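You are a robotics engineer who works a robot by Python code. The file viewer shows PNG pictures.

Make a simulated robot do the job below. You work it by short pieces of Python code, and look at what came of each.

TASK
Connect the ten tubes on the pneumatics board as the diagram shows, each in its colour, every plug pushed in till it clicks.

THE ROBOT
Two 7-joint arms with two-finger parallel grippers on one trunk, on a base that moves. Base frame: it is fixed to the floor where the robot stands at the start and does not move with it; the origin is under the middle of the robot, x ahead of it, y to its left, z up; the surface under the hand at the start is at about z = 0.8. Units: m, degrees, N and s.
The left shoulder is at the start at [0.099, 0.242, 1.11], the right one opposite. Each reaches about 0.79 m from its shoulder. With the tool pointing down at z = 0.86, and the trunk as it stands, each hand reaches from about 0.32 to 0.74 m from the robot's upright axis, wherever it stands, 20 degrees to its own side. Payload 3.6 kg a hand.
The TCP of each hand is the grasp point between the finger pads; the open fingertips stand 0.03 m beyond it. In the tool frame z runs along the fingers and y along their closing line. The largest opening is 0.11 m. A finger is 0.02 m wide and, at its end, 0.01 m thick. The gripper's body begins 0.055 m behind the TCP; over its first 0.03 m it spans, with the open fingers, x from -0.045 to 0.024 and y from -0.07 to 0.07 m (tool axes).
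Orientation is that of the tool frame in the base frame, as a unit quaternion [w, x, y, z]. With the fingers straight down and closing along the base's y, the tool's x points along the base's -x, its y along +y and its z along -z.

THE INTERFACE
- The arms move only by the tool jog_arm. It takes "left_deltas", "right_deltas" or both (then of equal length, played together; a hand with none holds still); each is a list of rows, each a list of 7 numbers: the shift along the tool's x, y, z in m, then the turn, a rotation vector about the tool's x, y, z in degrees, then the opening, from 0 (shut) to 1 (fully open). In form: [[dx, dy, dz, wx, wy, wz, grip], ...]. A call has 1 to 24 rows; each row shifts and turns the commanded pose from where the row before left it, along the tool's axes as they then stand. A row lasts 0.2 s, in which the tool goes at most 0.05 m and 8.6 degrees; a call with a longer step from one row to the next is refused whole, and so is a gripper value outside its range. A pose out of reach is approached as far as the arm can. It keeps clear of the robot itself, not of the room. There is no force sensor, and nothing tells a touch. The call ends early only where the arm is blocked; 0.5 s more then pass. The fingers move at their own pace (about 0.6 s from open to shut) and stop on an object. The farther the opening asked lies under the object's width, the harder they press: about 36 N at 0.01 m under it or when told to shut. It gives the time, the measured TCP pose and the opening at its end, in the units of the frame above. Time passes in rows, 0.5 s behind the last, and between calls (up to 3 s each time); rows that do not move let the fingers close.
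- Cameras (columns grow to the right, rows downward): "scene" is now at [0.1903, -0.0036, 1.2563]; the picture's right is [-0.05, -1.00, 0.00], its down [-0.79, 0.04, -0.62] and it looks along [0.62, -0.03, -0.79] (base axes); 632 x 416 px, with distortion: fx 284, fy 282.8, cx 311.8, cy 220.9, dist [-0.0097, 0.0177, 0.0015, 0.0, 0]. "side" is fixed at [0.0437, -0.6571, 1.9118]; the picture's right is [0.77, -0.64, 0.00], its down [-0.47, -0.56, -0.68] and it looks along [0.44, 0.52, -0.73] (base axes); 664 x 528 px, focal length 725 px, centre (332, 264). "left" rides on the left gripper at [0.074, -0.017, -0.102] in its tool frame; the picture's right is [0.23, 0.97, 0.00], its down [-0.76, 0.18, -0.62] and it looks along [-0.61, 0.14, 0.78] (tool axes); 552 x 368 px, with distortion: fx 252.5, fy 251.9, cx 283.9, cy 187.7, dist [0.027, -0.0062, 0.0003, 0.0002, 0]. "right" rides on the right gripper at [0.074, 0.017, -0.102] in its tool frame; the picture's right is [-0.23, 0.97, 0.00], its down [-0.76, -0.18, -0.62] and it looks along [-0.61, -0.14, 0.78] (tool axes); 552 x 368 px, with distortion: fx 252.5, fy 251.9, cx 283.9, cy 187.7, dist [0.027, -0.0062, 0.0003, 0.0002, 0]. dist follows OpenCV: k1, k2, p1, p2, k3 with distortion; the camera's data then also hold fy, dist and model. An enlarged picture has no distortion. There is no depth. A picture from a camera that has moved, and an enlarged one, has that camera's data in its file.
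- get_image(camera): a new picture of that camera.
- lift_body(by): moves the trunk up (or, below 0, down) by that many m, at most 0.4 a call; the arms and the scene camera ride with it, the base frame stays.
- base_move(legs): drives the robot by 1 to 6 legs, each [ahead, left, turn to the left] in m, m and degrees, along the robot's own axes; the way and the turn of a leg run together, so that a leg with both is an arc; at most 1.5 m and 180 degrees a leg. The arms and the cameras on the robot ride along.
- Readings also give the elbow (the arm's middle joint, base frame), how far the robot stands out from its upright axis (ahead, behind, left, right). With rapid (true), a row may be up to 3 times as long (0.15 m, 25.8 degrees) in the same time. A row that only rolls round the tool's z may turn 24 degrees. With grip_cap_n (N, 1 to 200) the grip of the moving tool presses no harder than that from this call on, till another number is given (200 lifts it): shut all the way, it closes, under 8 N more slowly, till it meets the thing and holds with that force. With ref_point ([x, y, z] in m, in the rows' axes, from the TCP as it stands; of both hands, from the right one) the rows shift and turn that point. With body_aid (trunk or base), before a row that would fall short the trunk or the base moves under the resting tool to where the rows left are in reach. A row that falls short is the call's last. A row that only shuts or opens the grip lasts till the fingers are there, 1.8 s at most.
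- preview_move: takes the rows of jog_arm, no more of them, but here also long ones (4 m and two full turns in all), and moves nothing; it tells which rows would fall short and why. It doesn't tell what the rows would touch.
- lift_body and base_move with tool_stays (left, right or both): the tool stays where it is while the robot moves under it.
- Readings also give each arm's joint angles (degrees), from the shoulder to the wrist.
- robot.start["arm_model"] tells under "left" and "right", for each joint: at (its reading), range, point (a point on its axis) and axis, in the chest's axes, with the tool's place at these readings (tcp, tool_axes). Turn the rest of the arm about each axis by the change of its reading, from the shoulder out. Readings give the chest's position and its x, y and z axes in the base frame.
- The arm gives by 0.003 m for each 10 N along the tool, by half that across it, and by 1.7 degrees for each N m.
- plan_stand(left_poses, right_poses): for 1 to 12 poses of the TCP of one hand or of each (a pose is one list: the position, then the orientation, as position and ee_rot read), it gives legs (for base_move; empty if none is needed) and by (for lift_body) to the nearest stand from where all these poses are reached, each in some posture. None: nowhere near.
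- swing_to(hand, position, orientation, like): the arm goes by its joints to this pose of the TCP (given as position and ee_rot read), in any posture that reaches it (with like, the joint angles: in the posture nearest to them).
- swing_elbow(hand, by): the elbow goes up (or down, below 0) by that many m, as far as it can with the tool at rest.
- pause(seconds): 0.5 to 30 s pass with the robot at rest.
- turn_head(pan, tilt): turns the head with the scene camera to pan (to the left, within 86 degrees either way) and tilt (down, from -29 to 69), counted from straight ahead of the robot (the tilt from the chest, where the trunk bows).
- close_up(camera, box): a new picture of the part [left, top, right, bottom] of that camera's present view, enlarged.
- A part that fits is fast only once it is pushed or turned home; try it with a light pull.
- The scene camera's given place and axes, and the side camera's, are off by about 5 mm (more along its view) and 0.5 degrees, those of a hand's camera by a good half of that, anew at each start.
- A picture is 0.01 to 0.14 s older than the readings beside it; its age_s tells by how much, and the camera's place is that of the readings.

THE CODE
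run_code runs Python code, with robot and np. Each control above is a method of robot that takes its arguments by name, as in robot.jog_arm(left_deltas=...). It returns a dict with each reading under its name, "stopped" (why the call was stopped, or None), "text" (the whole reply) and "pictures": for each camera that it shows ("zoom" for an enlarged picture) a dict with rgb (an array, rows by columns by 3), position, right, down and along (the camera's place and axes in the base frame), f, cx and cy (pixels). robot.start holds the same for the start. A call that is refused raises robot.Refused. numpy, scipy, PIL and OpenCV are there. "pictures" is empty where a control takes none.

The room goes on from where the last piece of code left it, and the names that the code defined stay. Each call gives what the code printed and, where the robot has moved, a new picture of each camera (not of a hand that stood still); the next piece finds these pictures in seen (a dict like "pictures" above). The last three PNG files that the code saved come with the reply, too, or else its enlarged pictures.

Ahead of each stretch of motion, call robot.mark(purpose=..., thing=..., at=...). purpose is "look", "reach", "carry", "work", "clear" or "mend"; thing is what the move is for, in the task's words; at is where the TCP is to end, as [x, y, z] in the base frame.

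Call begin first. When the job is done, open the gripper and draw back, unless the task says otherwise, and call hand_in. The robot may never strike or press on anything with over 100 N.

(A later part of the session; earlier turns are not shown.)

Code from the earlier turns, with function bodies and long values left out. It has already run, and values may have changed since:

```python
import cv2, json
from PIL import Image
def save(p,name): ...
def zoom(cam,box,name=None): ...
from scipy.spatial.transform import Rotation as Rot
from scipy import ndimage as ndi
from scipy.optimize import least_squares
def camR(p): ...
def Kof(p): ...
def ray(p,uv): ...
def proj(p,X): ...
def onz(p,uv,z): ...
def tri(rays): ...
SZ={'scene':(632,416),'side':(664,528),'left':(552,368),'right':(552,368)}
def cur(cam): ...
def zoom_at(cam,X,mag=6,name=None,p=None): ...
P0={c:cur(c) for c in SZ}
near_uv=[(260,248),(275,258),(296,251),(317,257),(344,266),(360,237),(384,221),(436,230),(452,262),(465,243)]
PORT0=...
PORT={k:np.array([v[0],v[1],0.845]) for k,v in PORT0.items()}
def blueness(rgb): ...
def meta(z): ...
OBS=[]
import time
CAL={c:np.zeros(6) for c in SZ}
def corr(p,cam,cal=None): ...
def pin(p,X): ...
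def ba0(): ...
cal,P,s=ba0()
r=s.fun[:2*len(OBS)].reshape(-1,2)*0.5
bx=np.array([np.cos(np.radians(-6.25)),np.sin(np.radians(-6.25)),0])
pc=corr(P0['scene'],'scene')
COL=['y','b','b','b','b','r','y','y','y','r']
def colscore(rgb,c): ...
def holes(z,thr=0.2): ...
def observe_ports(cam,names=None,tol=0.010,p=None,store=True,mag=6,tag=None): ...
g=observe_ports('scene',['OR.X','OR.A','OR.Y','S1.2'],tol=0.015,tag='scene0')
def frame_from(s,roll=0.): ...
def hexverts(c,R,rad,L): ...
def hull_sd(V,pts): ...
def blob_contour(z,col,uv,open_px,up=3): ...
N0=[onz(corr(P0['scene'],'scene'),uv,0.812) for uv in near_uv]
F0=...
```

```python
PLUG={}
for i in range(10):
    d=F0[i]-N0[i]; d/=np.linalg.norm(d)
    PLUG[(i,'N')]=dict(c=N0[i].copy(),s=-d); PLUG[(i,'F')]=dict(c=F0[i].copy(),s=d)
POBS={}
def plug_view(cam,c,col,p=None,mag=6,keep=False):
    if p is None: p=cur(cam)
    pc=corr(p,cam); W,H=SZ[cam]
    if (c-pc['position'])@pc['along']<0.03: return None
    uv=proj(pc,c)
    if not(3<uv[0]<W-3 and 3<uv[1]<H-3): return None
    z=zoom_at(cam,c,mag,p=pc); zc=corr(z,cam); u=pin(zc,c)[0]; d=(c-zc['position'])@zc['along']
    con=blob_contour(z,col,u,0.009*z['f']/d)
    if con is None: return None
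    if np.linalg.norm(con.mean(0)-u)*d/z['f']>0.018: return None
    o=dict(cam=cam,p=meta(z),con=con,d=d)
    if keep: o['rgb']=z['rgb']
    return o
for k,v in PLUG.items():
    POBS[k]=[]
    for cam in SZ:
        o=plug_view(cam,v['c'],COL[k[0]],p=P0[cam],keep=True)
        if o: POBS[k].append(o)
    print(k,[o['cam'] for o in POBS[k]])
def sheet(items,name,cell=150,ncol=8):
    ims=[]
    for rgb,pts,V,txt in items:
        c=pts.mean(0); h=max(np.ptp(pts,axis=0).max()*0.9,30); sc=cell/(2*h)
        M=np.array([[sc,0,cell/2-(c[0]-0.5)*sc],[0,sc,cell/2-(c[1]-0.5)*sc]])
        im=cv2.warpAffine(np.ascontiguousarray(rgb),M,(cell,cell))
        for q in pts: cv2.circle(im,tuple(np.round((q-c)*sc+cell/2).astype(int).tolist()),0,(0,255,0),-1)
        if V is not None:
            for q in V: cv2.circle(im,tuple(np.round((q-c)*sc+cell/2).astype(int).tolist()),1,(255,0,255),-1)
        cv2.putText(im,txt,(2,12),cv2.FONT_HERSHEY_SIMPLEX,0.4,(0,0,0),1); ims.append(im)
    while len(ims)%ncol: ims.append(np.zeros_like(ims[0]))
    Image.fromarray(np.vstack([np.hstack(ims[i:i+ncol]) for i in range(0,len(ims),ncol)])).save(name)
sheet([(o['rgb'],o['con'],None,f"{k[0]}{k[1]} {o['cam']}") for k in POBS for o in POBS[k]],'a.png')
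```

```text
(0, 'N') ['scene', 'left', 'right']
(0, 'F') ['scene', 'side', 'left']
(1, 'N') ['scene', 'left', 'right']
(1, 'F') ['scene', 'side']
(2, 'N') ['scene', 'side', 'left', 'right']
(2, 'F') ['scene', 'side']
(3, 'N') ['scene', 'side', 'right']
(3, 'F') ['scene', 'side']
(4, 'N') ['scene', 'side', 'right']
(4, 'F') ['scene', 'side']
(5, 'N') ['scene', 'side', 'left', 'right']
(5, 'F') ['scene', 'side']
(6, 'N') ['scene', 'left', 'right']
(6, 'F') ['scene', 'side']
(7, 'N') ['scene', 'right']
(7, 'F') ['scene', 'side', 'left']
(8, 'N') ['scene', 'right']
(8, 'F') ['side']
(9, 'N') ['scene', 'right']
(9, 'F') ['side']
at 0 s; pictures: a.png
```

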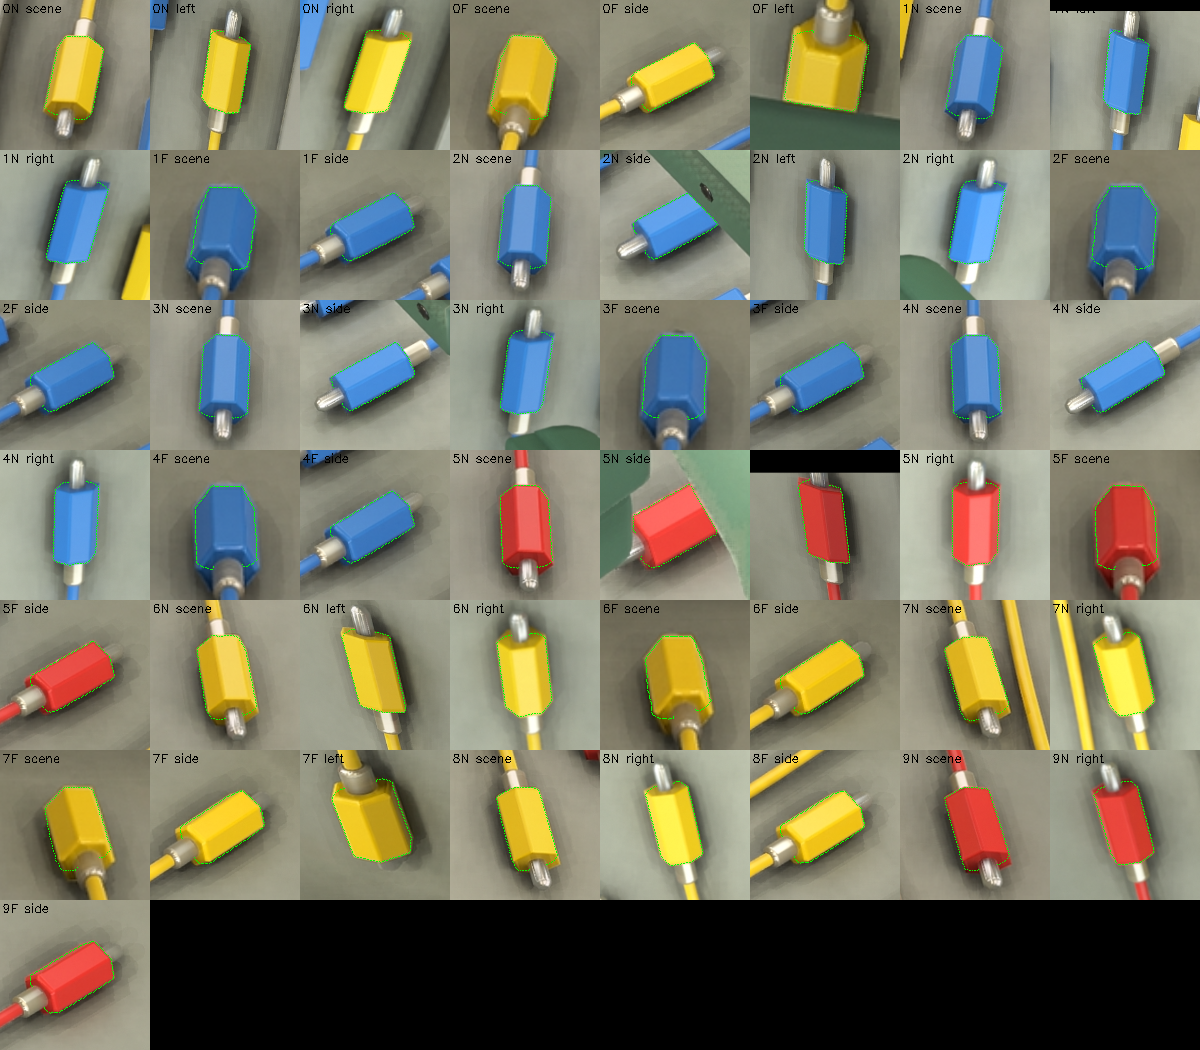

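```python
def blob_contour(z,col,uv,open_px,up=3):
    sc=colscore(z['rgb'],col); sc=cv2.resize(ndi.gaussian_filter(sc,0.5),None,fx=up,fy=up,interpolation=cv2.INTER_LINEAR)
    m=(sc>0.6).astype(np.uint8); k=int(open_px*up)|1
    dt=cv2.distanceTransform(m,cv2.DIST_L2,5); core=dt>k/2
    lab,n=ndi.label(core)
    if n==0: return None
    cen=np.array(ndi.center_of_mass(core,lab,range(1,n+1)))[:,::-1]/up
    i=np.argmin(np.linalg.norm(cen-uv,axis=1))
    dd=cv2.distanceTransform((lab!=i+1).astype(np.uint8),cv2.DIST_L2,5)
    ks=max(3,k//7|1)
    m2=cv2.morphologyEx(m,cv2.MORPH_OPEN,cv2.getStructuringElement(cv2.MORPH_ELLIPSE,(ks,ks)))
    mm=(m2&(dd<k*1.15)).astype(np.uint8)
    l2,_=ndi.label(mm); mm=(l2==np.bincount(l2[lab==i+1]).argmax()).astype(np.uint8)
    cs,_=cv2.findContours(mm,cv2.RETR_EXTERNAL,cv2.CHAIN_APPROX_NONE); c=max(cs,key=len)[:,0,:]
    ok=(dd[c[:,1],c[:,0]]<k*1.12)&(c[:,0]>1)&(c[:,1]>1)&(c[:,0]<m.shape[1]-2)&(c[:,1]<m.shape[0]-2)
    c=c.astype(float); d=hull_sd(c,c); c=c[(d>-max(1.5*up,k*0.04))&ok]
    c=(c+0.5)/up
    return c[::max(1,len(c)//120)]
bad={((0,'F'),'left'),((2,'N'),'side'),((5,'N'),'side')}
for k in POBS:
    POBS[k]=[o for o in POBS[k] if (k,o['cam']) not in bad]
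    for o in POBS[k]:
        z=dict(o['p'],rgb=o['rgb']); u=pin(corr(z,o['cam']),PLUG[k]['c'])[0]
        o['con']=blob_contour(z,COL[k[0]],u,0.009*z['f']/o['d'])
from scipy.sparse import lil_matrix
def ba1():
    names=list(PORT); cams=list(SZ); keys=list(PLUG); nP=len(names)
    def unpack(x):
        cal={c:x[6*i:6*i+6] for i,c in enumerate(cams)}
        P={n:np.r_[x[28+2*i:30+2*i],x[24]] for i,n in enumerate(names)}
        b=28+2*nP
        G={k:dict(c=np.r_[x[b+3*i:b+3*i+2],x[25]],s=np.array([np.cos(x[b+3*i+2]),np.sin(x[b+3*i+2]),0])) for i,k in enumerate(keys)}
        return cal,P,G,x[26],x[27]
    def res(x):
        cal,P,G,rad,L=unpack(x); r=[]
        for o in OBS: r.append((pin(corr(o['p'],o['cam'],cal),P[o['name']])[0]-o['uv']-0.5)/0.3)
        for k in keys:
            V=hexverts(G[k]['c'],frame_from(G[k]['s']),rad,L)
            for o in POBS[k]: r.append(hull_sd(pin(corr(o['p'],o['cam'],cal),V),o['con'][::2])/2.0)
        for c in cams:
            s=1 if c in('scene','side') else 0.55
            r+=[cal[c][:3]/(np.array([.003,.003,.005])*s),cal[c][3:]/(np.radians(0.35)*s)]
        return np.concatenate(r)
    x0=np.r_[np.concatenate([CAL[c] for c in cams]),0.8486,0.812,0.009,0.03,np.array([PORT[n][:2] for n in names]).ravel(),
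       np.array([[*PLUG[k]['c'][:2],np.arctan2(PLUG[k]['s'][1],PLUG[k]['s'][0])] for k in keys]).ravel()]
    s=least_squares(res,x0,x_scale='jac',loss='soft_l1',diff_step=None,max_nfev=25)
    return unpack(s.x),s
t=time.time()
(cal,P,G,RAD,LEN),s=ba1(); print(time.time()-t,RAD,LEN,s.cost)
for c in cal: print(c,cal[c][:3]*1000,np.degrees(cal[c][3:]))
for k in G: print(k,G[k]['c'],round(np.degrees(np.arctan2(G[k]['s'][1],G[k]['s'][0])),1))
print(P['P1'],P['Z1.B'])
sheet([(o['rgb'],o['con'],pin(corr(o['p'],o['cam'],cal),hexverts(G[k]['c'],frame_from(G[k]['s']),RAD,LEN)),f"{k[0]}{k[1]} {o['cam']}") for k in POBS for o in POBS[k]],'a.png')
```

```text
52.48910427093506 0.007382763896779107 0.024087904394196436 135.6012668235256
scene [-0.7996  0.6352  5.5195] [0.216  0.2933 0.3813]
side [-0.5928 -1.775  -1.4827] [-0.0884 -0.1012 -0.0668]
left [-0.3702 -0.0862 -1.9369] [-0.0364  0.0424  0.0072]
right [-0.0229 -0.0742  1.3473] [ 0.0723 -0.056  -0.154 ]
(0, 'N') [0.4866 0.0784 0.8041] 173.5
(0, 'F') [0.8271 0.0405 0.8041] -6.4
(1, 'N') [0.4647 0.0493 0.8041] 173.2
(1, 'F') [0.8548 0.0035 0.8041] -7.1
(2, 'N') [0.478  0.0092 0.8041] 174.4
(2, 'F') [ 0.8689 -0.0291  0.8041] -6.0
(3, 'N') [ 0.4622 -0.0273  0.8041] 173.7
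(3, 'F') [ 0.8526 -0.0702  0.8041] -6.4
(4, 'N') [ 0.4412 -0.0735  0.8041] 175.4
(4, 'F') [ 0.8327 -0.1056  0.8041] -4.6
(5, 'N') [ 0.5004 -0.1122  0.8041] 173.5
(5, 'F') [ 0.8409 -0.1507  0.8041] -6.3
(6, 'N') [ 0.5367 -0.1677  0.8041] 175.9
(6, 'F') [ 0.8787 -0.1904  0.8041] -3.8
(7, 'N') [ 0.5104 -0.2637  0.8041] 174.9
(7, 'F') [ 0.8516 -0.2956  0.8041] -5.7
(8, 'N') [ 0.4366 -0.2697  0.8041] 172.9
(8, 'F') [ 0.7766 -0.312   0.8041] -7.0
(9, 'N') [ 0.4777 -0.3093  0.8041] 172.0
(9, 'F') [ 0.8168 -0.3575  0.8041] -8.2
[0.5253 0.3047 0.8496] [0.7254 0.2889 0.8496]
at 0 s; pictures: a.png
```

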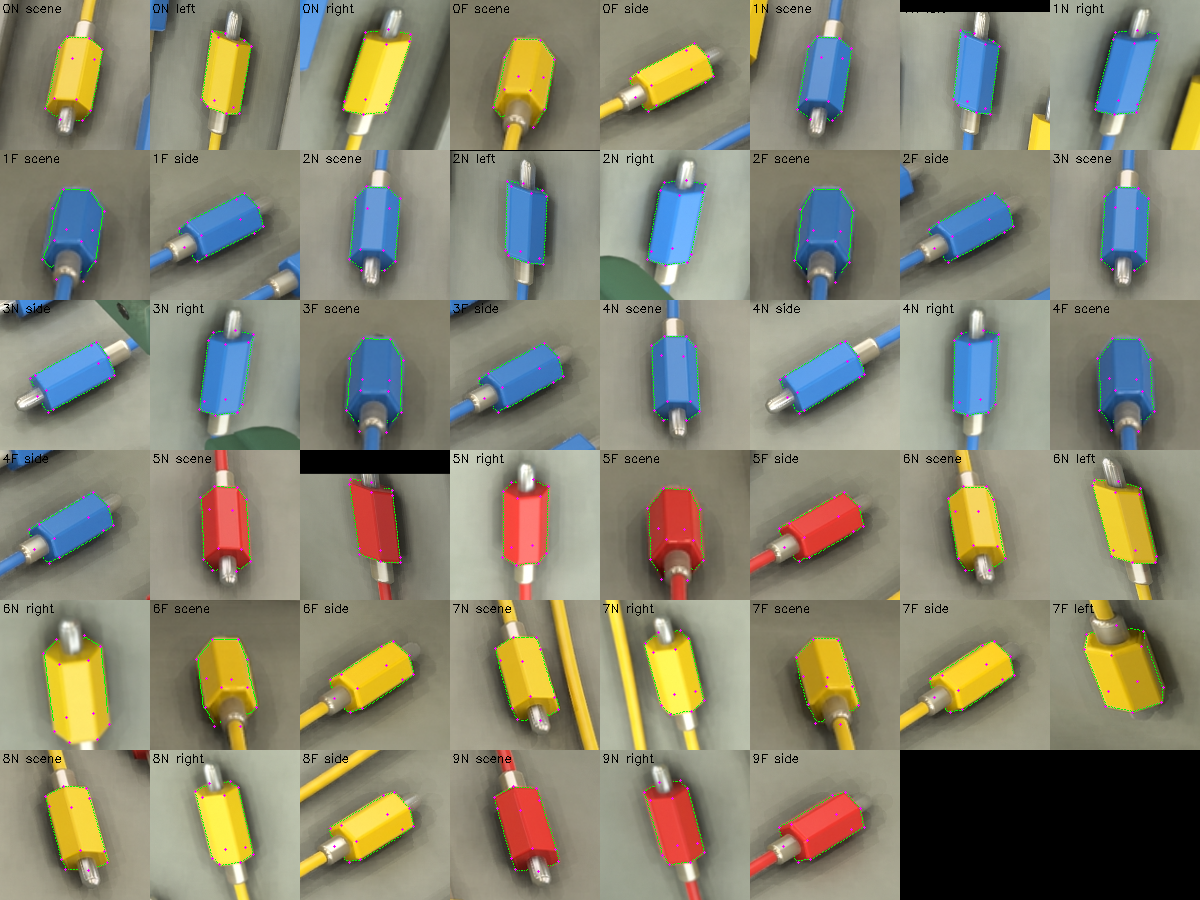

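```python
CAL.update(cal); PORT.update(P); PLUG.update(G)
def rectify(z,cam,o,ex,ey,xr,yr,res=0.0001,grid=0.005):
    """resample picture z on the plane o + a*ex + b*ey"""
    zc=corr(z,cam) if cam else z
    a=np.arange(xr[0],xr[1],res); b=np.arange(yr[0],yr[1],res)
    A,B=np.meshgrid(a,b); X=o+A.reshape(-1,1)*ex+B.reshape(-1,1)*ey
    uv=(pin(zc,X)-0.5).astype(np.float32)
    im=cv2.remap(np.ascontiguousarray(z['rgb']),uv[:,0].reshape(A.shape),uv[:,1].reshape(A.shape),cv2.INTER_CUBIC)
    if grid:
        for v in np.arange(np.ceil(xr[0]/grid)*grid,xr[1],grid):
            j=int(round((v-xr[0])/res)); im[::4,min(j,im.shape[1]-1)]=(255,0,255) if abs(v)<1e-9 else (0,0,0)
            cv2.putText(im,f"{v*1000:.0f}",(j+1,10),cv2.FONT_HERSHEY_SIMPLEX,0.35,(255,255,255),1)
        for v in np.arange(np.ceil(yr[0]/grid)*grid,yr[1],grid):
            j=int(round((v-yr[0])/res)); im[min(j,im.shape[0]-1),::4]=(255,0,255) if abs(v)<1e-9 else (0,0,0)
            cv2.putText(im,f"{v*1000:.0f}",(1,j+10),cv2.FONT_HERSHEY_SIMPLEX,0.35,(255,255,255),1)
    return im
ims=[]
for k,cam in [((2,'N'),'left'),((0,'N'),'left'),((4,'N'),'right')]:
    o=[o for o in POBS[k] if o['cam']==cam][0]; g=PLUG[k]; R=frame_from(g['s'])
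    ims.append(rectify(dict(o['p'],rgb=o['rgb']),cam,g['c'],R[:,0],-R[:,1],(-0.04,0.035),(-0.012,0.012)))
Image.fromarray(np.vstack(ims)).save('a.png')
def q2R(q): return Rot.from_quat([q[1],q[2],q[3],q[0]]).as_matrix()
def R2q(R): 
    q=Rot.from_matrix(R).as_quat(); return [float(q[3]),float(q[0]),float(q[1]),float(q[2])]
ST=robot.start
ims=[]
for h in ['left','right']:
    T=np.array(ST[h+'_position']); R=q2R(ST[h+'_ee_rot']); row=[]
    for sg in(1,-1):
        o=T+R[:,1]*sg*ST[h+'_width']/2
        z=zoom_at(h,o+R[:,2]*0.012,3,p=P0[h])
        row.append(rectify(z,h,o,R[:,2],R[:,0],(-0.015,0.04),(-0.016,0.016)))
    ims.append(np.hstack(row))
    print(h,'camera in tool frame',R.T@(P0[h]['position']-T),R.T@(corr(P0[h],h)['position']-T))
Image.fromarray(np.vstack(ims)).save('b.png')
```

```text
left camera in tool frame [ 0.0721 -0.0157 -0.1021] [ 0.0733 -0.0164 -0.1035]
right camera in tool frame [ 0.074   0.0152 -0.1042] [ 0.0733  0.015  -0.1031]
at 0 s; pictures: a.png, b.png
```

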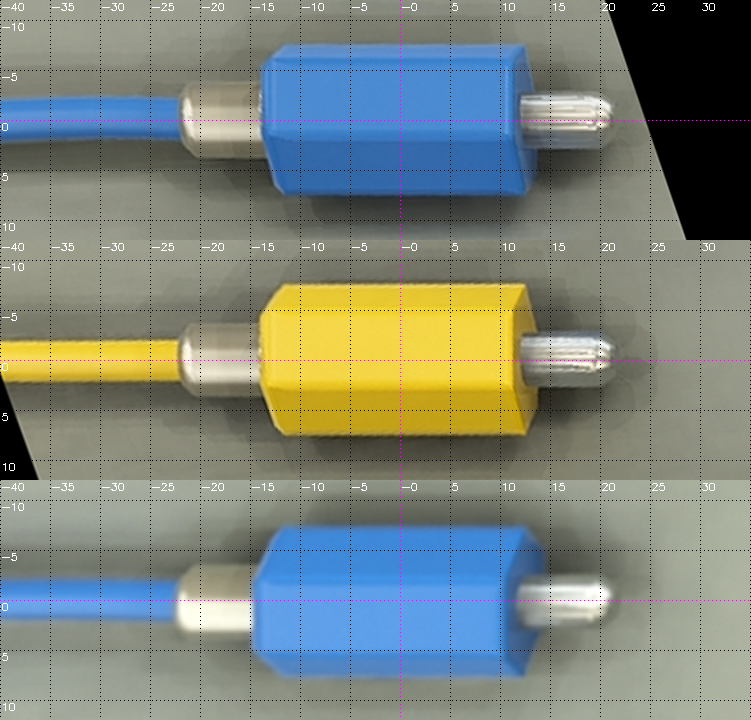

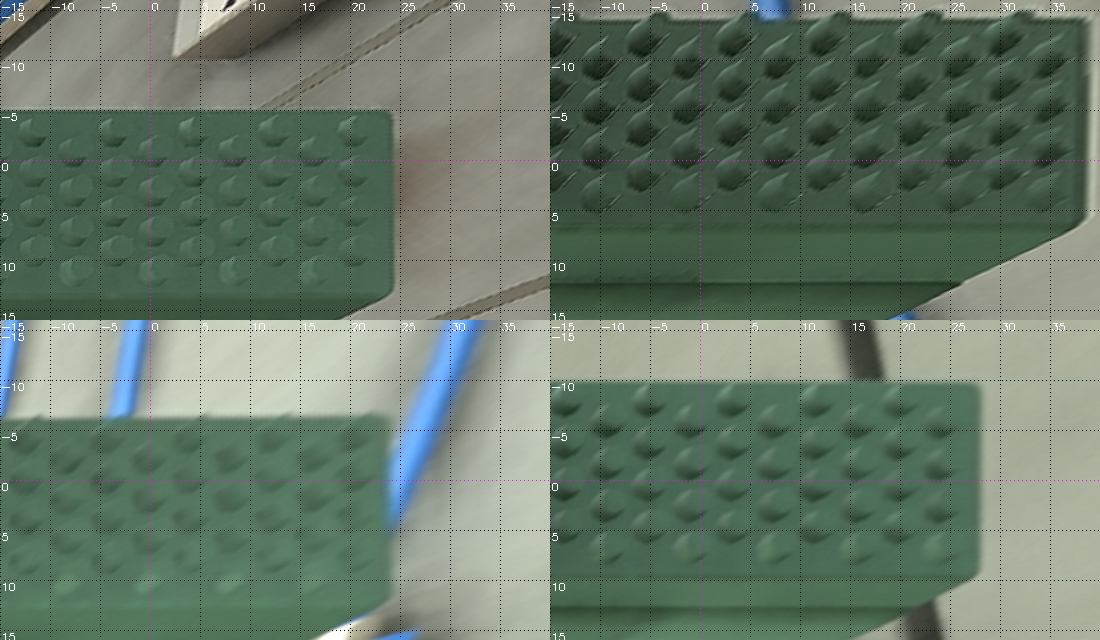

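```python
# fingertip pictures for calibrating the hand cameras (no motion)
FING=[]
ims=[]
for h in ['left','right']:
    T=np.array(ST[h+'_position']); R=q2R(ST[h+'_ee_rot']); row=[]
    for sg in(1,-1):
        o=T+R[:,1]*sg*ST[h+'_width']/2
        z=zoom_at(h,o+R[:,2]*0.02,6,p=P0[h]); FING.append((h,sg,z,T,R,ST[h+'_width'])); row.append(z['rgb'])
    ims.append(np.hstack(row))
Image.fromarray(np.vstack(ims)).save('a.png')
robot.mark(purpose='look',thing='room between the base and the bench',at=list(ST['left_position']))
r=robot.turn_head(pan=0,tilt=69)
print(r['text']); print(r['pictures'].keys())
```

```text
time_s: 1.2
left_position: [0.4742, 0.1807, 1.1289]
left_ee_rot: [-0.001, 0.0, 1.0, 0.0]
left_width: 0.11
left_joint angles: [138.3, 39.0, -98.7, 99.4, 162.4, -123.4, 103.7]
left_elbow: [0.3127, 0.414, 1.2587]
right_position: [0.3759, -0.1675, 1.0813]
right_ee_rot: [-0.001, 0.001, 1.0, 0.0]
right_width: 0.1097
right_joint angles: [127.1, 45.7, -83.1, 125.1, -104.6, 123.6, -140.2]
right_elbow: [0.3139, -0.4439, 1.2118]
trunk travel left (down, up): [-0.227, 0.536]
robot x, y, heading: [0.0007, 0.0008, 0.1]
stands out: [0.529, 0.27, 0.484, 0.51]
chest position: [0.0797, -0.0003, 1.1141]
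chest axes: [[0.9754, 0.0, -0.2207], [0.0, 1.0, 0.0], [0.2207, 0.0, 0.9754]]
head pan, tilt: [0.1, 68.7]
dict_keys([])
at 1 s; pictures: scene, side, a.png
```

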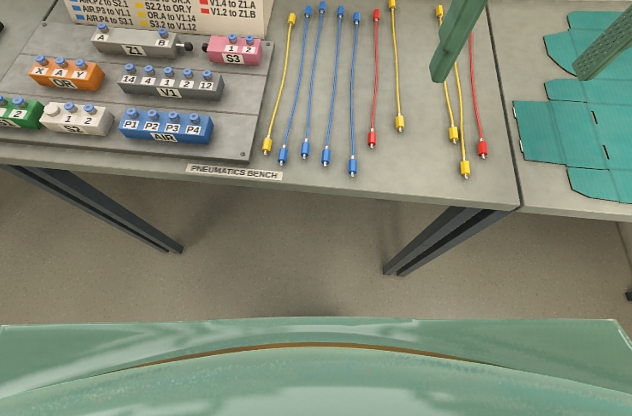

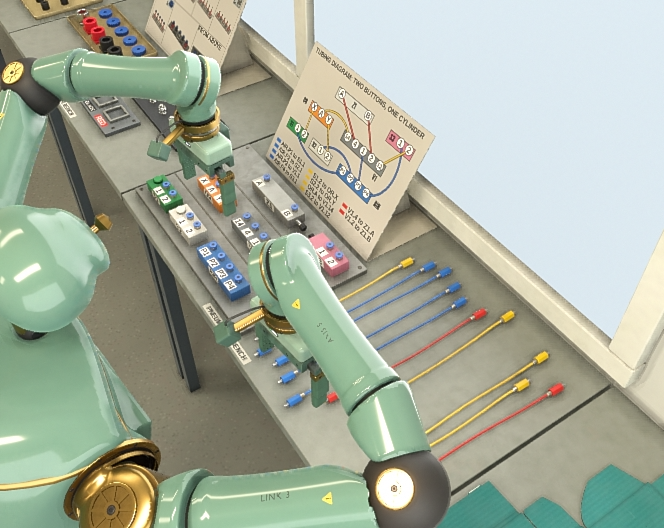

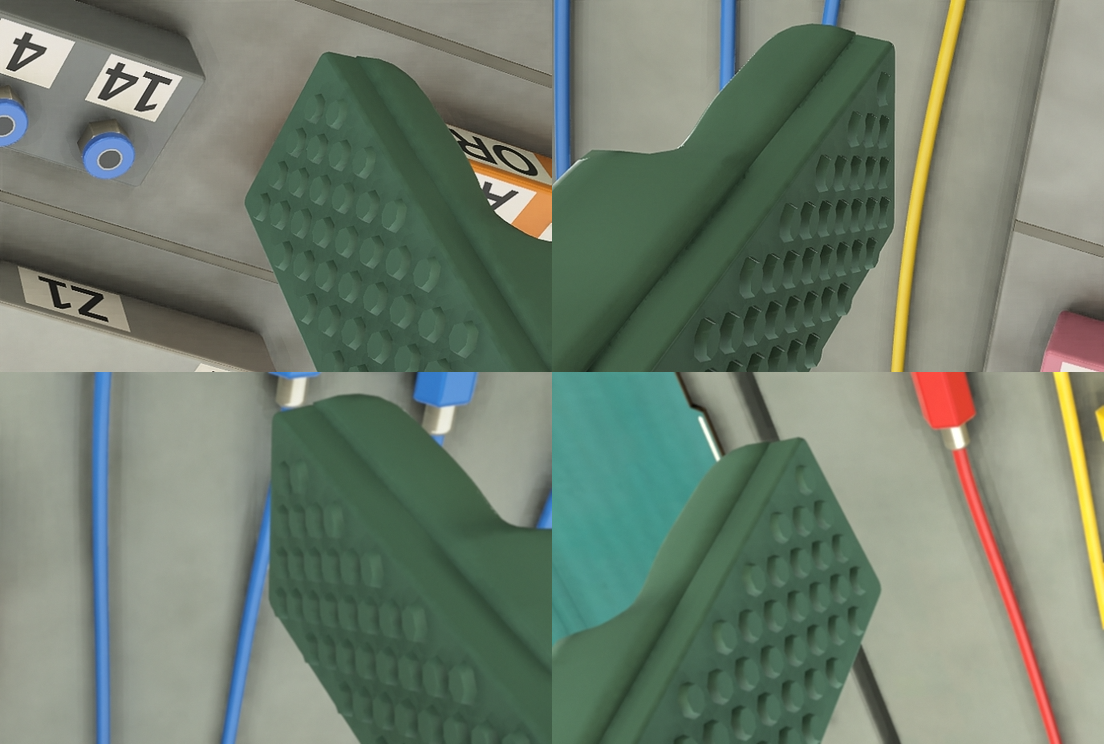

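```python
S=r
p=corr(seen['scene'],'scene'); print(p['position'],p['along'])
for uv in [(310,317),(310,295),(181,252),(386,273),(400,276)]: print('floor',onz(p,uv,0.0))
for uv in [(0,152),(300,179),(520,203)]: print('edge',onz(p,uv,0.798))
g=observe_ports('scene',tag='scene1'); print({k:round(v['e']*1000,2) for k,v in g.items()})
AM=robot.start['arm_model']
def skew(a): return np.array([[0,-a[2],a[1]],[a[2],0,-a[0]],[-a[1],a[0],0]])
ARM={}
for h in('left','right'):
    m=AM[h]; ax=np.array(m['axis']); ax/=np.linalg.norm(ax,axis=1)[:,None]
    Rt=np.array(m['tool_axes']).T; U,_,Vt=np.linalg.svd(Rt)
    ARM[h]=dict(ax=ax,pt=np.array(m['point']),at=np.radians(m['at']),rng=np.radians(m['range']),tcp=np.array(m['tcp']),R=U@Vt,K=[skew(a) for a in ax])
def chest_of(s): 
    Rc=np.array(s['chest axes']).T; U,_,Vt=np.linalg.svd(Rc); return np.array(s['chest position']),U@Vt
def fk(h,q,ch):
    A=ARM[h]; R=ch[1].copy(); t=ch[0].copy(); pts=[];axs=[]
    for i in range(7):
        pts.append(R@A['pt'][i]+t); axs.append(R@A['ax'][i])
        d=q[i]-A['at'][i]; K=A['K'][i]; Ri=np.eye(3)+np.sin(d)*K+(1-np.cos(d))*K@K
        t=t+R@(A['pt'][i]-Ri@A['pt'][i]); R=R@Ri
    return R@A['tcp']+t,R@A['R'],np.array(pts),np.array(axs)
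for h in ARM:
    T,R,pts,axs=fk(h,np.radians(S[h+'_joint angles']),chest_of(S)); print(h,T,S[h+'_position'],R2q(R)); print(pts)
zoom('side',[0,20,260,230],'a.png')
```

```text
[0.1715 0.0008 1.2309] [ 0.3656 -0.0046 -0.9308]
floor [0.2294 0.0049 0.    ]
floor [0.3177 0.0045 0.    ]
floor [0.5091 0.5795 0.    ]
floor [ 0.4091 -0.3262  0.    ]
floor [ 0.3956 -0.3856  0.    ]
edge [0.478  0.5525 0.798 ]
edge [0.4204 0.0187 0.798 ]
edge [ 0.3725 -0.3521  0.798 ]
{'S1.2': np.float64(1.38), 'S2.1': np.float64(1.27), 'S2.2': np.float64(1.22), 'P1': np.float64(1.05), 'P2': np.float64(0.91), 'P3': np.float64(0.81), 'P4': np.float64(0.82), 'OR.A': np.float64(1.32), 'OR.Y': np.float64(1.24), 'V1.14': np.float64(1.11), 'V1.4': np.float64(1.03), 'V1.1': np.float64(1.01), 'V1.2': np.float64(0.87), 'V1.12': np.float64(0.78), 'Z1.A': np.float64(1.22), 'Z1.B': np.float64(1.08), 'S3.1': np.float64(0.78), 'S3.2': np.float64(0.71)}
left [0.4728 0.1819 1.1288] [0.4742, 0.1807, 1.1289] [-0.0006199981787146371, -0.0007198091418146485, 0.9999995465579706, 6.60371914222727e-05]
[[0.0986 0.1734 1.11  ]
 [0.0986 0.2414 1.11  ]
 [0.1577 0.3003 1.1523]
 [0.3131 0.4154 1.258 ]
 [0.3785 0.3505 1.2871]
 [0.4731 0.1819 1.3188]
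 [0.473  0.1819 1.2638]]
right [ 0.3747 -0.1688  1.0825] [0.3759, -0.1675, 1.0813] [-0.0010643402004986784, -0.000435083349734971, 0.9999992465866633, -0.00042977729346632476]
[[ 0.0986 -0.174   1.11  ]
 [ 0.0986 -0.242   1.11  ]
 [ 0.1581 -0.3089  1.137 ]
 [ 0.3145 -0.4451  1.2117]
 [ 0.351  -0.3603  1.2405]
 [ 0.3751 -0.1686  1.2724]
 [ 0.375  -0.1686  1.2175]]
at 1 s; pictures: a.png
```

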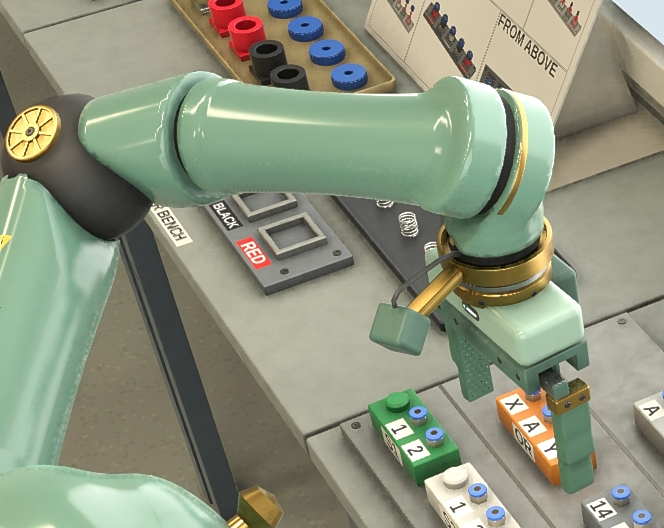

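```python
def refine_edge(rgb,a,b,n=20,w=6):
    a=np.array(a,float);b=np.array(b,float); d=(b-a)/np.linalg.norm(b-a); nn=np.array([-d[1],d[0]])
    im=ndi.gaussian_filter(rgb.astype(float),(0.8,0.8,0)); out=[]
    ts=np.arange(-w,w+0.01,0.25)
    for f in np.linspace(0,1,n):
        c=a+(b-a)*f; P=c+ts[:,None]*nn
        v=np.stack([ndi.map_coordinates(im[...,k],[P[:,1],P[:,0]],order=1) for k in range(3)],1)
        g=np.linalg.norm(np.gradient(v,axis=0),axis=1); g=ndi.gaussian_filter1d(g,2); j=np.argmax(g)
        out.append(c+ts[j]*nn+0.5)
    return np.array(out)
# per picture: tip edge, -x edge, +x edge (rough end points)
ED=[dict(tip=[(319,62),(250,192)],mx=[(252,222),(312,360)],px=[(335,68),(510,355)]),
    dict(tip=[(341,55),(342,220)],mx=[(334,243),(270,360)],px=[(325,50),(110,355)]),
    dict(tip=[(272,52),(271,215)],mx=[(278,245),(350,360)],px=[(290,52),(545,345)]),
    dict(tip=[(259,77),(324,203)],mx=[(324,228),(262,362)],px=[(240,78),(75,360)])]
ims=[]
for (h,sg,z,T,R,w),e in zip(FING,ED):
    im=np.ascontiguousarray(z['rgb']).copy()
    for k in('tip','mx'):
        pts=refine_edge(z['rgb'],*e[k]); e[k+'_p']=pts
        for q in pts: cv2.circle(im,(int(q[0]),int(q[1])),1,(255,0,0),-1)
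    ims.append(im)
def cam_in_tool(z,T,R):
    q=dict(z); q['position']=R.T@(np.array(z['position'])-T)
    for k in('right','down','along'): q[k]=R.T@np.array(z[k])
    return q
def line_res(zc,A,B,pts):
    a,b=pin(zc,np.array([A,B])); d=(b-a)/np.linalg.norm(b-a); return (pts-a)@np.array([-d[1],d[0]])
FCAL={}
for h in('left','right'):
    def res(x):
        r=[]
        for (hh,sg,z,T,R,w),e in zip(FING,ED):
            if hh!=h: continue
            zc=corr(cam_in_tool(z,T,R),h,{h:x[:6]}); y=sg*(w/2+x[6])
            r.append(line_res(zc,[-.01,y,.03],[.01,y,.03],e['tip_p'])/1.0)
            r.append(line_res(zc,[-.01,y,.03],[-.01,y,0],e['mx_p'])/1.0)
        r+=[x[:3]/0.003,x[3:6]/np.radians(0.25),x[6:]/0.0005]
        return np.concatenate(r)
    s=least_squares(res,np.zeros(7),x_scale=0.001,loss='soft_l1'); FCAL[h]=s.x
    print(h,s.x[:3]*1000,np.degrees(s.x[3:6]),s.x[6]*1000,np.abs(s.fun[:-7]).mean())
    for i,((hh,sg,z,T,R,w),e) in enumerate(zip(FING,ED)):
        if hh!=h: continue
        zc=corr(cam_in_tool(z,T,R),h,{h:s.x[:6]}); y=sg*(w/2+s.x[6])
        V=pin(zc,np.array([[-.01,y,-.01],[-.01,y,.03],[.01,y,.03],[.01,y,-.01]]))
        cv2.polylines(ims[i],[np.round(V).astype(np.int32)],False,(255,255,0),1)
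    print('  camera in finger frame',zc['position'],zc['along'])
Image.fromarray(np.vstack([np.hstack(ims[:2]),np.hstack(ims[2:])])).save('a.png')
```

```text
left [-3.083   0.3501 -0.3507] [-0.0082 -0.0795  0.1525] -0.029911145321489783 0.3169841331010702
  camera in finger frame [ 0.0713 -0.0187 -0.1025] [-0.6079  0.1424  0.7811]
right [0.0201 0.022  4.5237] [ 0.423  -0.2844  0.0618] 0.20985685795503228 0.6282576539645265
  camera in finger frame [ 0.0713  0.0145 -0.1006] [-0.6014 -0.1435  0.786 ]
at 1 s; pictures: a.png
```

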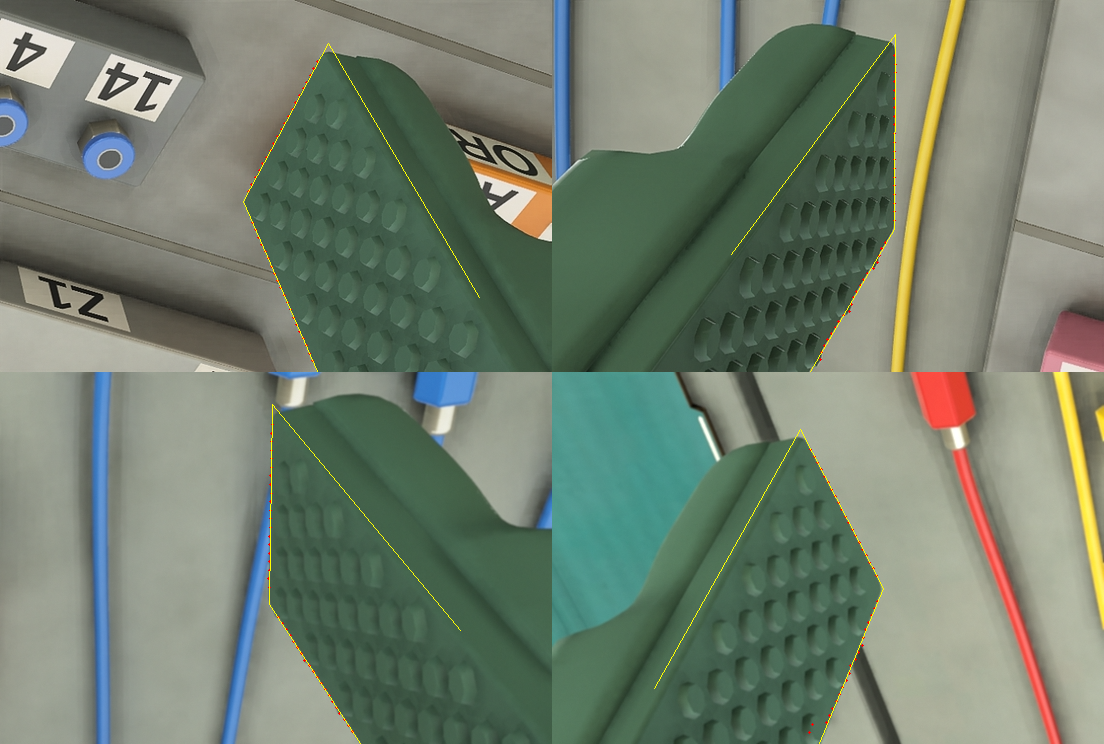

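```python
UP=np.array([0,0,1.])
def unit(v): v=np.array(v,float); return v/np.linalg.norm(v)
def R_pick(s,e):
    s=unit([s[0],s[1],0]); e=np.radians(e); z=np.cos(e)*s-np.sin(e)*UP; x=np.sin(e)*s+np.cos(e)*UP
    return np.array([x,np.cross(z,x),z]).T
def R_lean(phi,a):
    l=np.array([np.cos(np.radians(phi)),np.sin(np.radians(phi)),0]); a=np.radians(a)
    z=-np.cos(a)*UP-np.sin(a)*l; x=-np.sin(a)*UP+np.cos(a)*l
    return np.array([x,np.cross(z,x),z]).T
def chest_at(bx_,by_,hd,dz=0):
    Rz=Rot.from_euler('z',hd,degrees=True).as_matrix(); c0,R0=chest_of(robot.start)
    return np.array([bx_,by_,dz])+Rz@(c0-np.array([0.0007,0.0008,0])),Rz@R0
def ik(h,T,R,ch,q0,it=60,w=0.3,qpref=None):
    A=ARM[h]; q=np.array(q0,float); mid=A['rng'].mean(1); half=np.diff(A['rng'],axis=1).ravel()/2
    for k in range(it):
        t,r,pts,axs=fk(h,q,ch); e=np.r_[T-t,0.2*Rot.from_matrix(R@r.T).as_rotvec()]
        J=np.vstack([np.cross(axs,t-pts).T,0.2*axs.T]); Ji=J.T@np.linalg.inv(J@J.T+1e-5*np.eye(6))
        u=(q-mid)/half; g=-u**5/half*w*(k<it-6)
        dq=Ji@e+(np.eye(7)-Ji@J)@g; dq*=min(1,0.3/np.abs(dq).max().clip(1e-9))
        q=np.clip(q+dq,A['rng'][:,0],A['rng'][:,1])
    t,r,pts,axs=fk(h,q,ch); err=np.linalg.norm(T-t)+0.2*np.linalg.norm(Rot.from_matrix(R@r.T).as_rotvec())
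    return q,err,np.degrees(np.minimum(q-A['rng'][:,0],A['rng'][:,1]-q)).min(),pts
def interp(T0,R0,T1,R1,n):
    w=Rot.from_matrix(R0.T@R1).as_rotvec()
    return [(T0+(T1-T0)*f,R0@Rot.from_rotvec(w*f).as_matrix()) for f in np.linspace(0,1,n+1)[1:]]
def track(h,q,ch,poses,n=8):
    T,R,_,_=fk(h,q,ch)
    for nm,T1,R1 in poses:
        worst=0;mm=999
        for t,r in interp(T,R,T1,R1,n):
            q,err,mg,pts=ik(h,t,r,ch,q,it=14); worst=max(worst,err); mm=min(mm,mg)
        print(f"  {nm:10s} err {worst*1000:5.1f} margin {mm:4.0f} q {np.round(np.degrees(q)).astype(int)} elbow {np.round(pts[3],2)}"); T,R=T1,R1
    return q
def pick_pose(k,e=38):
    g=PLUG[k]; R=R_pick(g['s'],e); return g['c']-R@np.array([-0.005,0,0.026]),R
def ins_pose(nm,phi,a=38,hz=0.012):
    R=R_lean(phi,a); return PORT[nm]+UP*hz-R@np.array([-0.003,0,0.024]),R
for b in [(0.08,0.10,-6),(0.10,0.14,-6)]:
    ch=chest_at(*b); print(b)
    q=np.radians(S['right_joint angles'])
    HO=('handover',np.array([0.50,-0.05,1.15]),R_lean(250,0))
    track('right',q,ch,[('8N',*pick_pose((8,'N'))),HO,('S3.2',*ins_pose('S3.2',240)),('4N',*pick_pose((4,'N'))),HO,('P4',*ins_pose('P4',215)),('9N',*pick_pose((9,'N'))),HO,('V1.2',*ins_pose('V1.2',160)),('5N',*pick_pose((5,'N'))),HO,('V1.4',*ins_pose('V1.4',180))])
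    q=np.radians(S['left_joint angles'])
    HL=('catch',np.array([0.49,0.11,1.02]),R_lean(130,35))
    track('left',q,ch,[HL,('V1.12',*ins_pose('V1.12',140)),HL,('S3.1',*ins_pose('S3.1',100)),HL,('Z1.B',*ins_pose('Z1.B',150)),HL,('Z1.A',*ins_pose('Z1.A',150))])
```

```text
(0.08, 0.1, -6)
  8N         err  85.1 margin    0 q [ 107   41 -132   79  -93  122 -172] elbow [ 0.38 -0.37  1.11]
  handover   err 183.1 margin    0 q [ 145   28 -100  100  -90  116 -172] elbow [ 0.35 -0.3   1.3 ]
  S3.2       err 158.5 margin    0 q [ 103   10 -107   73  -91   42 -172] elbow [ 0.46 -0.21  1.11]
  4N         err  61.2 margin    0 q [  96   24 -112   82  -90  118 -168] elbow [ 0.43 -0.28  1.07]
  handover   err 183.0 margin    0 q [ 145   29 -100  100  -91  116 -172] elbow [ 0.35 -0.3   1.3 ]
  P4         err 127.2 margin    0 q [ 113   -4 -113  113 -152   71 -104] elbow [ 0.46 -0.13  1.16]
  9N         err 148.3 margin    0 q [ 106   34 -139   59  -93  130 -172] elbow [ 0.4  -0.34  1.1 ]
  handover   err 183.1 margin    0 q [ 145   28 -100  100  -90  115 -172] elbow [ 0.35 -0.3   1.3 ]
  V1.2       err 106.1 margin    0 q [ 106  -23 -111   62 -145  100  -99] elbow [ 0.44 -0.03  1.11]
  5N         err  55.9 margin    0 q [  99   19 -119   63  -91  128 -172] elbow [ 0.44 -0.26  1.07]
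  handover   err 183.0 margin    0 q [ 145   28 -100  100  -90  116 -172] elbow [ 0.35 -0.3   1.3 ]
  V1.4       err 148.4 margin    0 q [ 101  -23 -107   56 -147   88 -113] elbow [ 0.44 -0.03  1.09]
  catch      err   0.0 margin    5 q [108  39 -79 139 101 -92  87] elbow [0.48 0.47 1.14]
  V1.12      err   0.0 margin    5 q [ 77  55 -77 126  69 -73  62] elbow [0.41 0.55 1.03]
  catch      err   0.0 margin    5 q [104  38 -76 139 102 -96  87] elbow [0.48 0.47 1.12]
  S3.1       err   0.0 margin    9 q [ 76  36 -62  81 112 -79 -17] elbow [0.46 0.47 1.  ]
  catch      err   0.0 margin    5 q [104  38 -75 139 102 -96  88] elbow [0.48 0.47 1.12]
  Z1.B       err   0.0 margin    6 q [ 75  57 -69 104  78 -65  42] elbow [0.4  0.56 1.03]
  catch      err   0.0 margin    5 q [103  38 -74 139 102 -98  88] elbow [0.48 0.47 1.12]
  Z1.A       err   0.0 margin    5 q [ 72  68 -64  94  94 -58  15] elbow [0.36 0.59 1.05]
(0.1, 0.14, -6)
  8N         err  98.6 margin    0 q [ 111   46 -138   81  -94  121 -172] elbow [ 0.38 -0.34  1.12]
  handover   err 190.9 margin    0 q [ 148   36 -102  107  -90  117 -172] elbow [ 0.35 -0.29  1.3 ]
  S3.2       err 164.5 margin    0 q [ 106   18 -111   83  -91   38 -172] elbow [ 0.47 -0.21  1.12]
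  4N         err  52.1 margin    0 q [  97   31 -114   89  -91  117 -169] elbow [ 0.43 -0.28  1.07]
  handover   err 190.8 margin    0 q [ 148   36 -101  107  -91  117 -172] elbow [ 0.35 -0.29  1.3 ]
  P4         err 133.5 margin    0 q [ 113    2 -115  123 -157   74 -102] elbow [ 0.48 -0.13  1.16]
  9N         err 160.1 margin    0 q [ 108   38 -143   61  -94  128 -172] elbow [ 0.41 -0.32  1.11]
  handover   err 190.9 margin    0 q [ 148   36 -102  107  -90  116 -172] elbow [ 0.35 -0.29  1.3 ]
  V1.2       err 110.9 margin    0 q [ 112  -23 -114   78 -140   98  -90] elbow [0.46 0.01 1.14]
  5N         err  53.4 margin    0 q [ 100   26 -120   71  -92  125 -172] elbow [ 0.45 -0.26  1.08]
  handover   err 190.8 margin    0 q [ 148   36 -102  107  -90  117 -172] elbow [ 0.35 -0.29  1.3 ]
  V1.4       err 117.2 margin    0 q [ 107  -23 -110   71 -144   88 -104] elbow [0.46 0.01 1.12]
  catch      err   0.0 margin    6 q [111  29 -82 138 100 -94  96] elbow [0.52 0.47 1.16]
  V1.12      err   0.0 margin    6 q [ 80  48 -81 128  67 -78  72] elbow [0.46 0.56 1.02]
  catch      err   0.0 margin    6 q [107  29 -79 138 101 -98  97] elbow [0.52 0.46 1.14]
  S3.1       err   0.0 margin    9 q [ 77  34 -65  86 108 -76 -10] elbow [0.49 0.49 1.  ]
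  catch      err   0.0 margin    6 q [107  29 -79 138 101 -98  97] elbow [0.52 0.46 1.14]
  Z1.B       err   0.0 margin    7 q [ 77  55 -73 109  74 -68  53] elbow [0.43 0.59 1.03]
  catch      err   0.0 margin    6 q [106  28 -78 138 101 -99  97] elbow [0.52 0.46 1.13]
  Z1.A       err   0.0 margin    5 q [ 73  68 -68 102  87 -58  27] elbow [0.38 0.63 1.05]
at 1 s; pictures: none, as the robot has not moved
```

```python
def rot(a,t):
    K=skew(a); return np.eye(3)+np.sin(t)*K+(1-np.cos(t))*K@K
def pk1(w,u,v):
    up_=u-w*(w@u); vp=v-w*(w@v); return np.arctan2(w@np.cross(up_,vp),up_@vp)
def pk2(w1,w2,u,v):
    c=w1@w2; al=(c*(w2@u)-w1@v)/(c*c-1); be=(c*(w1@v)-w2@u)/(c*c-1); cr=np.cross(w1,w2)
    g2=(u@u-al*al-be*be-2*al*be*c)/(cr@cr)
    if g2<0: return []
    out=[]
    for g in(np.sqrt(g2),-np.sqrt(g2)):
        z=al*w1+be*w2+g*cr; out.append((pk1(w1,z,v),pk1(w2,u,z)))
    return out
def sph3(w1,w2,w3,R):
    out=[]
    for t1,t2 in pk2(w1,w2,w3,R@w3):
        M=(rot(w1,t1)@rot(w2,t2)).T@R; u=unit(np.cross(w3,[0.3,0.5,0.8])); out.append((t1,t2,pk1(w3,u,M@u)))
    return out
def wrap(a): return (a+np.pi)%(2*np.pi)-np.pi
def ik_all(h,T,R,ch,swivels):
    A=ARM[h]; ax=A['ax']; pt=A['pt']; Sh=pt[1]; E=pt[3]; W=pt[5]
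    Tc=ch[1].T@(T-ch[0]); Rg=ch[1].T@R@A['R'].T; Wc=Tc+Rg@(W-A['tcp']); D=np.linalg.norm(Wc-Sh)
    ts=np.linspace(A['rng'][3,0],A['rng'][3,1],100)-A['at'][3]
    ds=np.array([np.linalg.norm(E+rot(ax[3],t)@(W-E)-Sh) for t in ts])
    if D>ds.max() or D<ds.min(): return []
    j=ds.argmax(); t4=np.interp(D,ds[j:][::-1],ts[j:][::-1]); R4=rot(ax[3],t4); W4=E+R4@(W-E)
    a=unit(W4-Sh); b=unit((E-Sh)-a*((E-Sh)@a)); F0_=np.array([a,b,np.cross(a,b)]).T
    n=unit(Wc-Sh); upc=ch[1].T@UP; u=unit(upc-n*(upc@n)); o=np.cross(u,n)*(1 if h=='left' else -1)
    out=[]
    for sw in swivels:   # 0 = elbow out to the side, +90 = elbow up
        e=np.cos(np.radians(sw))*o+np.sin(np.radians(sw))*u; Rs=np.array([n,e,np.cross(n,e)]).T@F0_.T
        for s3 in sph3(ax[0],ax[1],ax[2],Rs):
            for w3 in sph3(ax[4],ax[5],ax[6],(Rs@R4).T@Rg):
                q=wrap(np.r_[s3,t4,w3]+A['at']); mg=np.degrees(np.minimum(q-A['rng'][:,0],A['rng'][:,1]-q)).min()
                if mg>0: out.append((sw,q,mg))
    return out
def show_ik(h,nm,T,R,ch,sws=(-45,-20,0,20,45,65)):
    print(nm,np.round(T,3))
    for sw,q,mg in ik_all(h,T,R,ch,sws):
        if q[0]>0: print('    ',sw,np.round(np.degrees(q)).astype(int),int(mg))
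ch=chest_at(0.08,0.10,-6)
for nm,T,R in [('start',np.array(S['right_position']),q2R(S['right_ee_rot'])),('8N',*pick_pose((8,'N'))),('0N',*pick_pose((0,'N'))),HO,('S3.2',*ins_pose('S3.2',240)),('P4',*ins_pose('P4',215)),('V1.4',*ins_pose('V1.4',180)),('8F',*pick_pose((8,'F')))]:
    show_ik('right',nm,T,R,ch if nm!='start' else chest_of(S))
```

```text
start [ 0.376 -0.168  1.081]
     -20 [ 103   38  -55  125 -142  164 -162] 0
     0 [ 124   45  -80  125  162 -127  129] 1
     0 [ 124   45  -80  125 -108  127 -141] 19
     20 [ 148   44 -107  125  157 -104  107] 6
     20 [ 148   44 -107  125  -88  104 -138] 19
8N [ 0.454 -0.272  0.824]
     20 [  97   46 -113   79 -112  136  160] 11
     45 [ 113   37 -144   79  -82  115  163] 3
0N [0.504 0.076 0.824]
     45 [ 103  -12 -138   50 -159 -115   78] 5
handover [ 0.5  -0.05  1.15]
     0 [ 127   28  -77  100 -117  140  129] 23
     20 [144  29 -98 100 -92 117 135] 26
     45 [ 163   22 -123  100  -67   98  131] 7
S3.2 [0.698 0.103 0.879]
     -45 [ 71   4 -53  73  81 -84   9] 27
     -45 [  71    4  -53   73 -147   84  140] 16
     -20 [ 84  11 -75  73  92 -67  10] 33
     -20 [  84   11  -75   73 -125   67  153] 18
     0 [ 95  12 -94  73 102 -52   8] 34
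     0 [  95   12  -94   73 -106   52  160] 11
     20 [ 106    9 -112   73  115  -38    2] 32
     20 [ 106    9 -112   73  -84   38  162] 9
     45 [ 118    1 -134   73  149  -23  -22] 13
     45 [ 118    1 -134   73  -43   23  146] 13
P4 [0.5   0.187 0.879]
     -45 [  60   -1  -72  113   60 -117   86] 21
     -20 [  79    2  -88  113   66 -102   98] 25
     0 [  95    1 -100  113   68  -88  106] 24
     20 [ 111   -3 -112  113   67  -73  114] 19
     20 [ 111   -3 -112  113 -153   73 -107] 10
     45 [ 129  -13 -124  113   63  -54  125] 10
     45 [ 129  -13 -124  113 -145   54  -83] 10
     65 [ 142  -23 -132  113   55  -39  139] 0
     65 [ 142  -23 -132  113 -145   39  -61] 0
V1.4 [0.608 0.296 0.879]
8F [ 0.759 -0.31   0.824]
     -45 [  51   32  -29   76   41  -59 -142] 30
     -20 [  64   43  -57   76   44  -50 -125] 46
     -20 [  64   43  -57   76 -162   50   29] 1
     0 [  80   47  -85   76   44  -42 -110] 61
     0 [  80   47  -85   76 -158   42   48] 6
     20 [  97   45 -113   76   40  -34  -93] 34
     20 [  97   45 -113   76 -157   34   70] 7
     45 [ 112   36 -143   76   27  -25  -61] 3
at 1 s; pictures: none, as the robot has not moved
```

```python
def best_ik(h,nm,T,R,ch,sign=-1):
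    sol=[s for s in ik_all(h,T,R,ch,range(-60,71,10)) if s[1][0]>0 and np.sign(s[1][5])==sign]
    if not sol: print(f"{h} {nm:8s} none"); return None
    b=max(sol,key=lambda s:s[2]); print(f"{h} {nm:8s} sw {min(s[0] for s in sol)}..{max(s[0] for s in sol)} best {b[0]} margin {b[2]:.0f}",np.round(np.degrees(b[1])).astype(int)); return b[1]
ch=chest_at(0.13,0.18,-6)
for i in range(10): best_ik('right',f'{i}F',*pick_pose((i,'F')),ch)
for nm,ph in [('S3.2',240),('P4',215),('V1.2',170),('V1.2',200),('V1.4',180),('V1.4',210),('V1.14',200),('P3',200),('P2',200),('P1',200),('S2.2',220)]: best_ik('right',nm+str(ph),*ins_pose(nm,ph),ch)
for nm,ph in [('V1.12',140),('S3.1',100),('Z1.B',140),('Z1.A',140),('OR.A',150),('V1.1',170),('OR.Y',150),('OR.X',150),('S2.1',140),('S1.1',140)]: best_ik('left',nm+str(ph),*ins_pose(nm,ph,35),ch)
best_ik('left','catch',np.array([0.60,0.12,1.03]),R_lean(120,35),ch)
best_ik('right','hold',np.array([0.60,-0.05,1.17]),R_lean(260,0),ch)
best_ik('right','hold',np.array([0.60,-0.05,1.17]),R_lean(260,20),ch)
# diagram corners
zs=Z0=None
sc=corr(P0['scene'],'scene'); sd=corr(P0['side'],'side')
for nm,a,b in [('bottom right',(257,153),(367,260)),('top right',(251,8),(436,137))]:
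    print(nm,tri([ray(sc,a),ray(sd,b)]))
print('bl',onz(sd,(267,157),0.80),'br',onz(sd,(367,260),0.80))
```

```text
right 0F       sw -60..50 best -10 margin 39 [ 80  16 -88  77  39 -74 -80]
right 1F       sw -60..50 best -10 margin 40 [ 81  17 -86  70  39 -67 -87]
right 2F       sw -60..50 best 0 margin 43 [ 86  20 -94  67  42 -57 -89]
right 3F       sw -60..50 best 0 margin 51 [ 85  28 -93  74  41 -57 -89]
right 4F       sw -60..50 best -10 margin 58 [  76   35  -79   81   39  -58 -100]
right 5F       sw -60..50 best -10 margin 60 [  75   37  -77   77   40  -53 -106]
right 6F       sw -60..50 best 0 margin 52 [  84   35  -88   60   51  -37 -120]
right 7F       sw -60..50 best 10 margin 38 [  87   44  -96   58   63  -25 -134]
right 8F       sw -60..40 best 10 margin 53 [  84   60  -94   81   45  -31 -114]
right 9F       sw -50..50 best 20 margin 37 [  92   51 -108   61   67  -18 -135]
right S3.2240  sw -60..50 best -20 margin 50 [ 78  28 -71  94  92 -71  14]
right P4215    sw -60..70 best -60 margin 10 [  42    7  -63  134   62 -133   84]
right V1.2170  sw -60..50 best -10 margin 17 [  88   -6  -93   99   85 -129  151]
right V1.2200  sw -60..70 best -10 margin 30 [  87    7  -92  110   69 -101  110]
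right V1.4180  sw -60..30 best -20 margin 8 [  81  -15  -87   87   72 -122  131]
right V1.4210  sw -60..60 best -10 margin 21 [ 88  -2 -92  98  67 -90  96]
right V1.14200 sw -60..40 best -10 margin 10 [ 88 -13 -93  87  68 -97 107]
right P3200    sw -60..60 best -40 margin 19 [  61    1  -81  125   71 -141  124]
right P2200    sw -60..50 best -20 margin 18 [  79   -5  -92  117   75 -126  131]
right P1200    sw -60..40 best -20 margin 12 [  79  -11  -92  110   73 -124  129]
right S2.2220  sw -60..30 best -20 margin 8 [ 80 -15 -90  98  65 -99  96]
left V1.12140 sw -60..50 best -60 margin 14 [  40   17  -37  130   72 -128   66]
left S3.1100  sw -60..40 best -20 margin 53 [ 79  30 -69  91 103 -77   1]
left Z1.B140  sw -60..40 best -60 margin 33 [  43   23  -19  111   77 -115   37]
left Z1.A140  sw -60..30 best -60 margin 37 [  38   31   -3  107   88 -115   22]
left OR.A150  sw -60..10 best -60 margin 15 [  17   32   15  129   92 -123   34]
left V1.1170  sw -60..50 best -60 margin 10 [  37   19  -37  134   70 -147  101]
left OR.Y150  sw -60..10 best -60 margin 12 [  19   31    9  132   89 -124   40]
left OR.X150  sw -60..20 best -60 margin 19 [  16   33   21  125   95 -123   29]
left S2.1140  none
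left S1.1140  sw -60..60 best -60 margin 12 [   1   29   43  132  118 -135   20]
left catch    sw -60..70 best -40 margin 26 [  78   15  -48  118  106 -126   72]
right hold     none
right hold     sw -20..0 best -10 margin 2 [ 125   44  -76   93  162 -124   16]
bottom right (array([0.7703, 0.1016, 0.8032]), [0.0009064337127037561, 0.0009064337127035767])
top right (array([0.9185, 0.0835, 1.0629]), [0.0020089140297140035, 0.002008914029714069])
bl [0.8139 0.516  0.8   ] br [0.7716 0.1028 0.8   ]
at 1 s; pictures: none, as the robot has not moved
```

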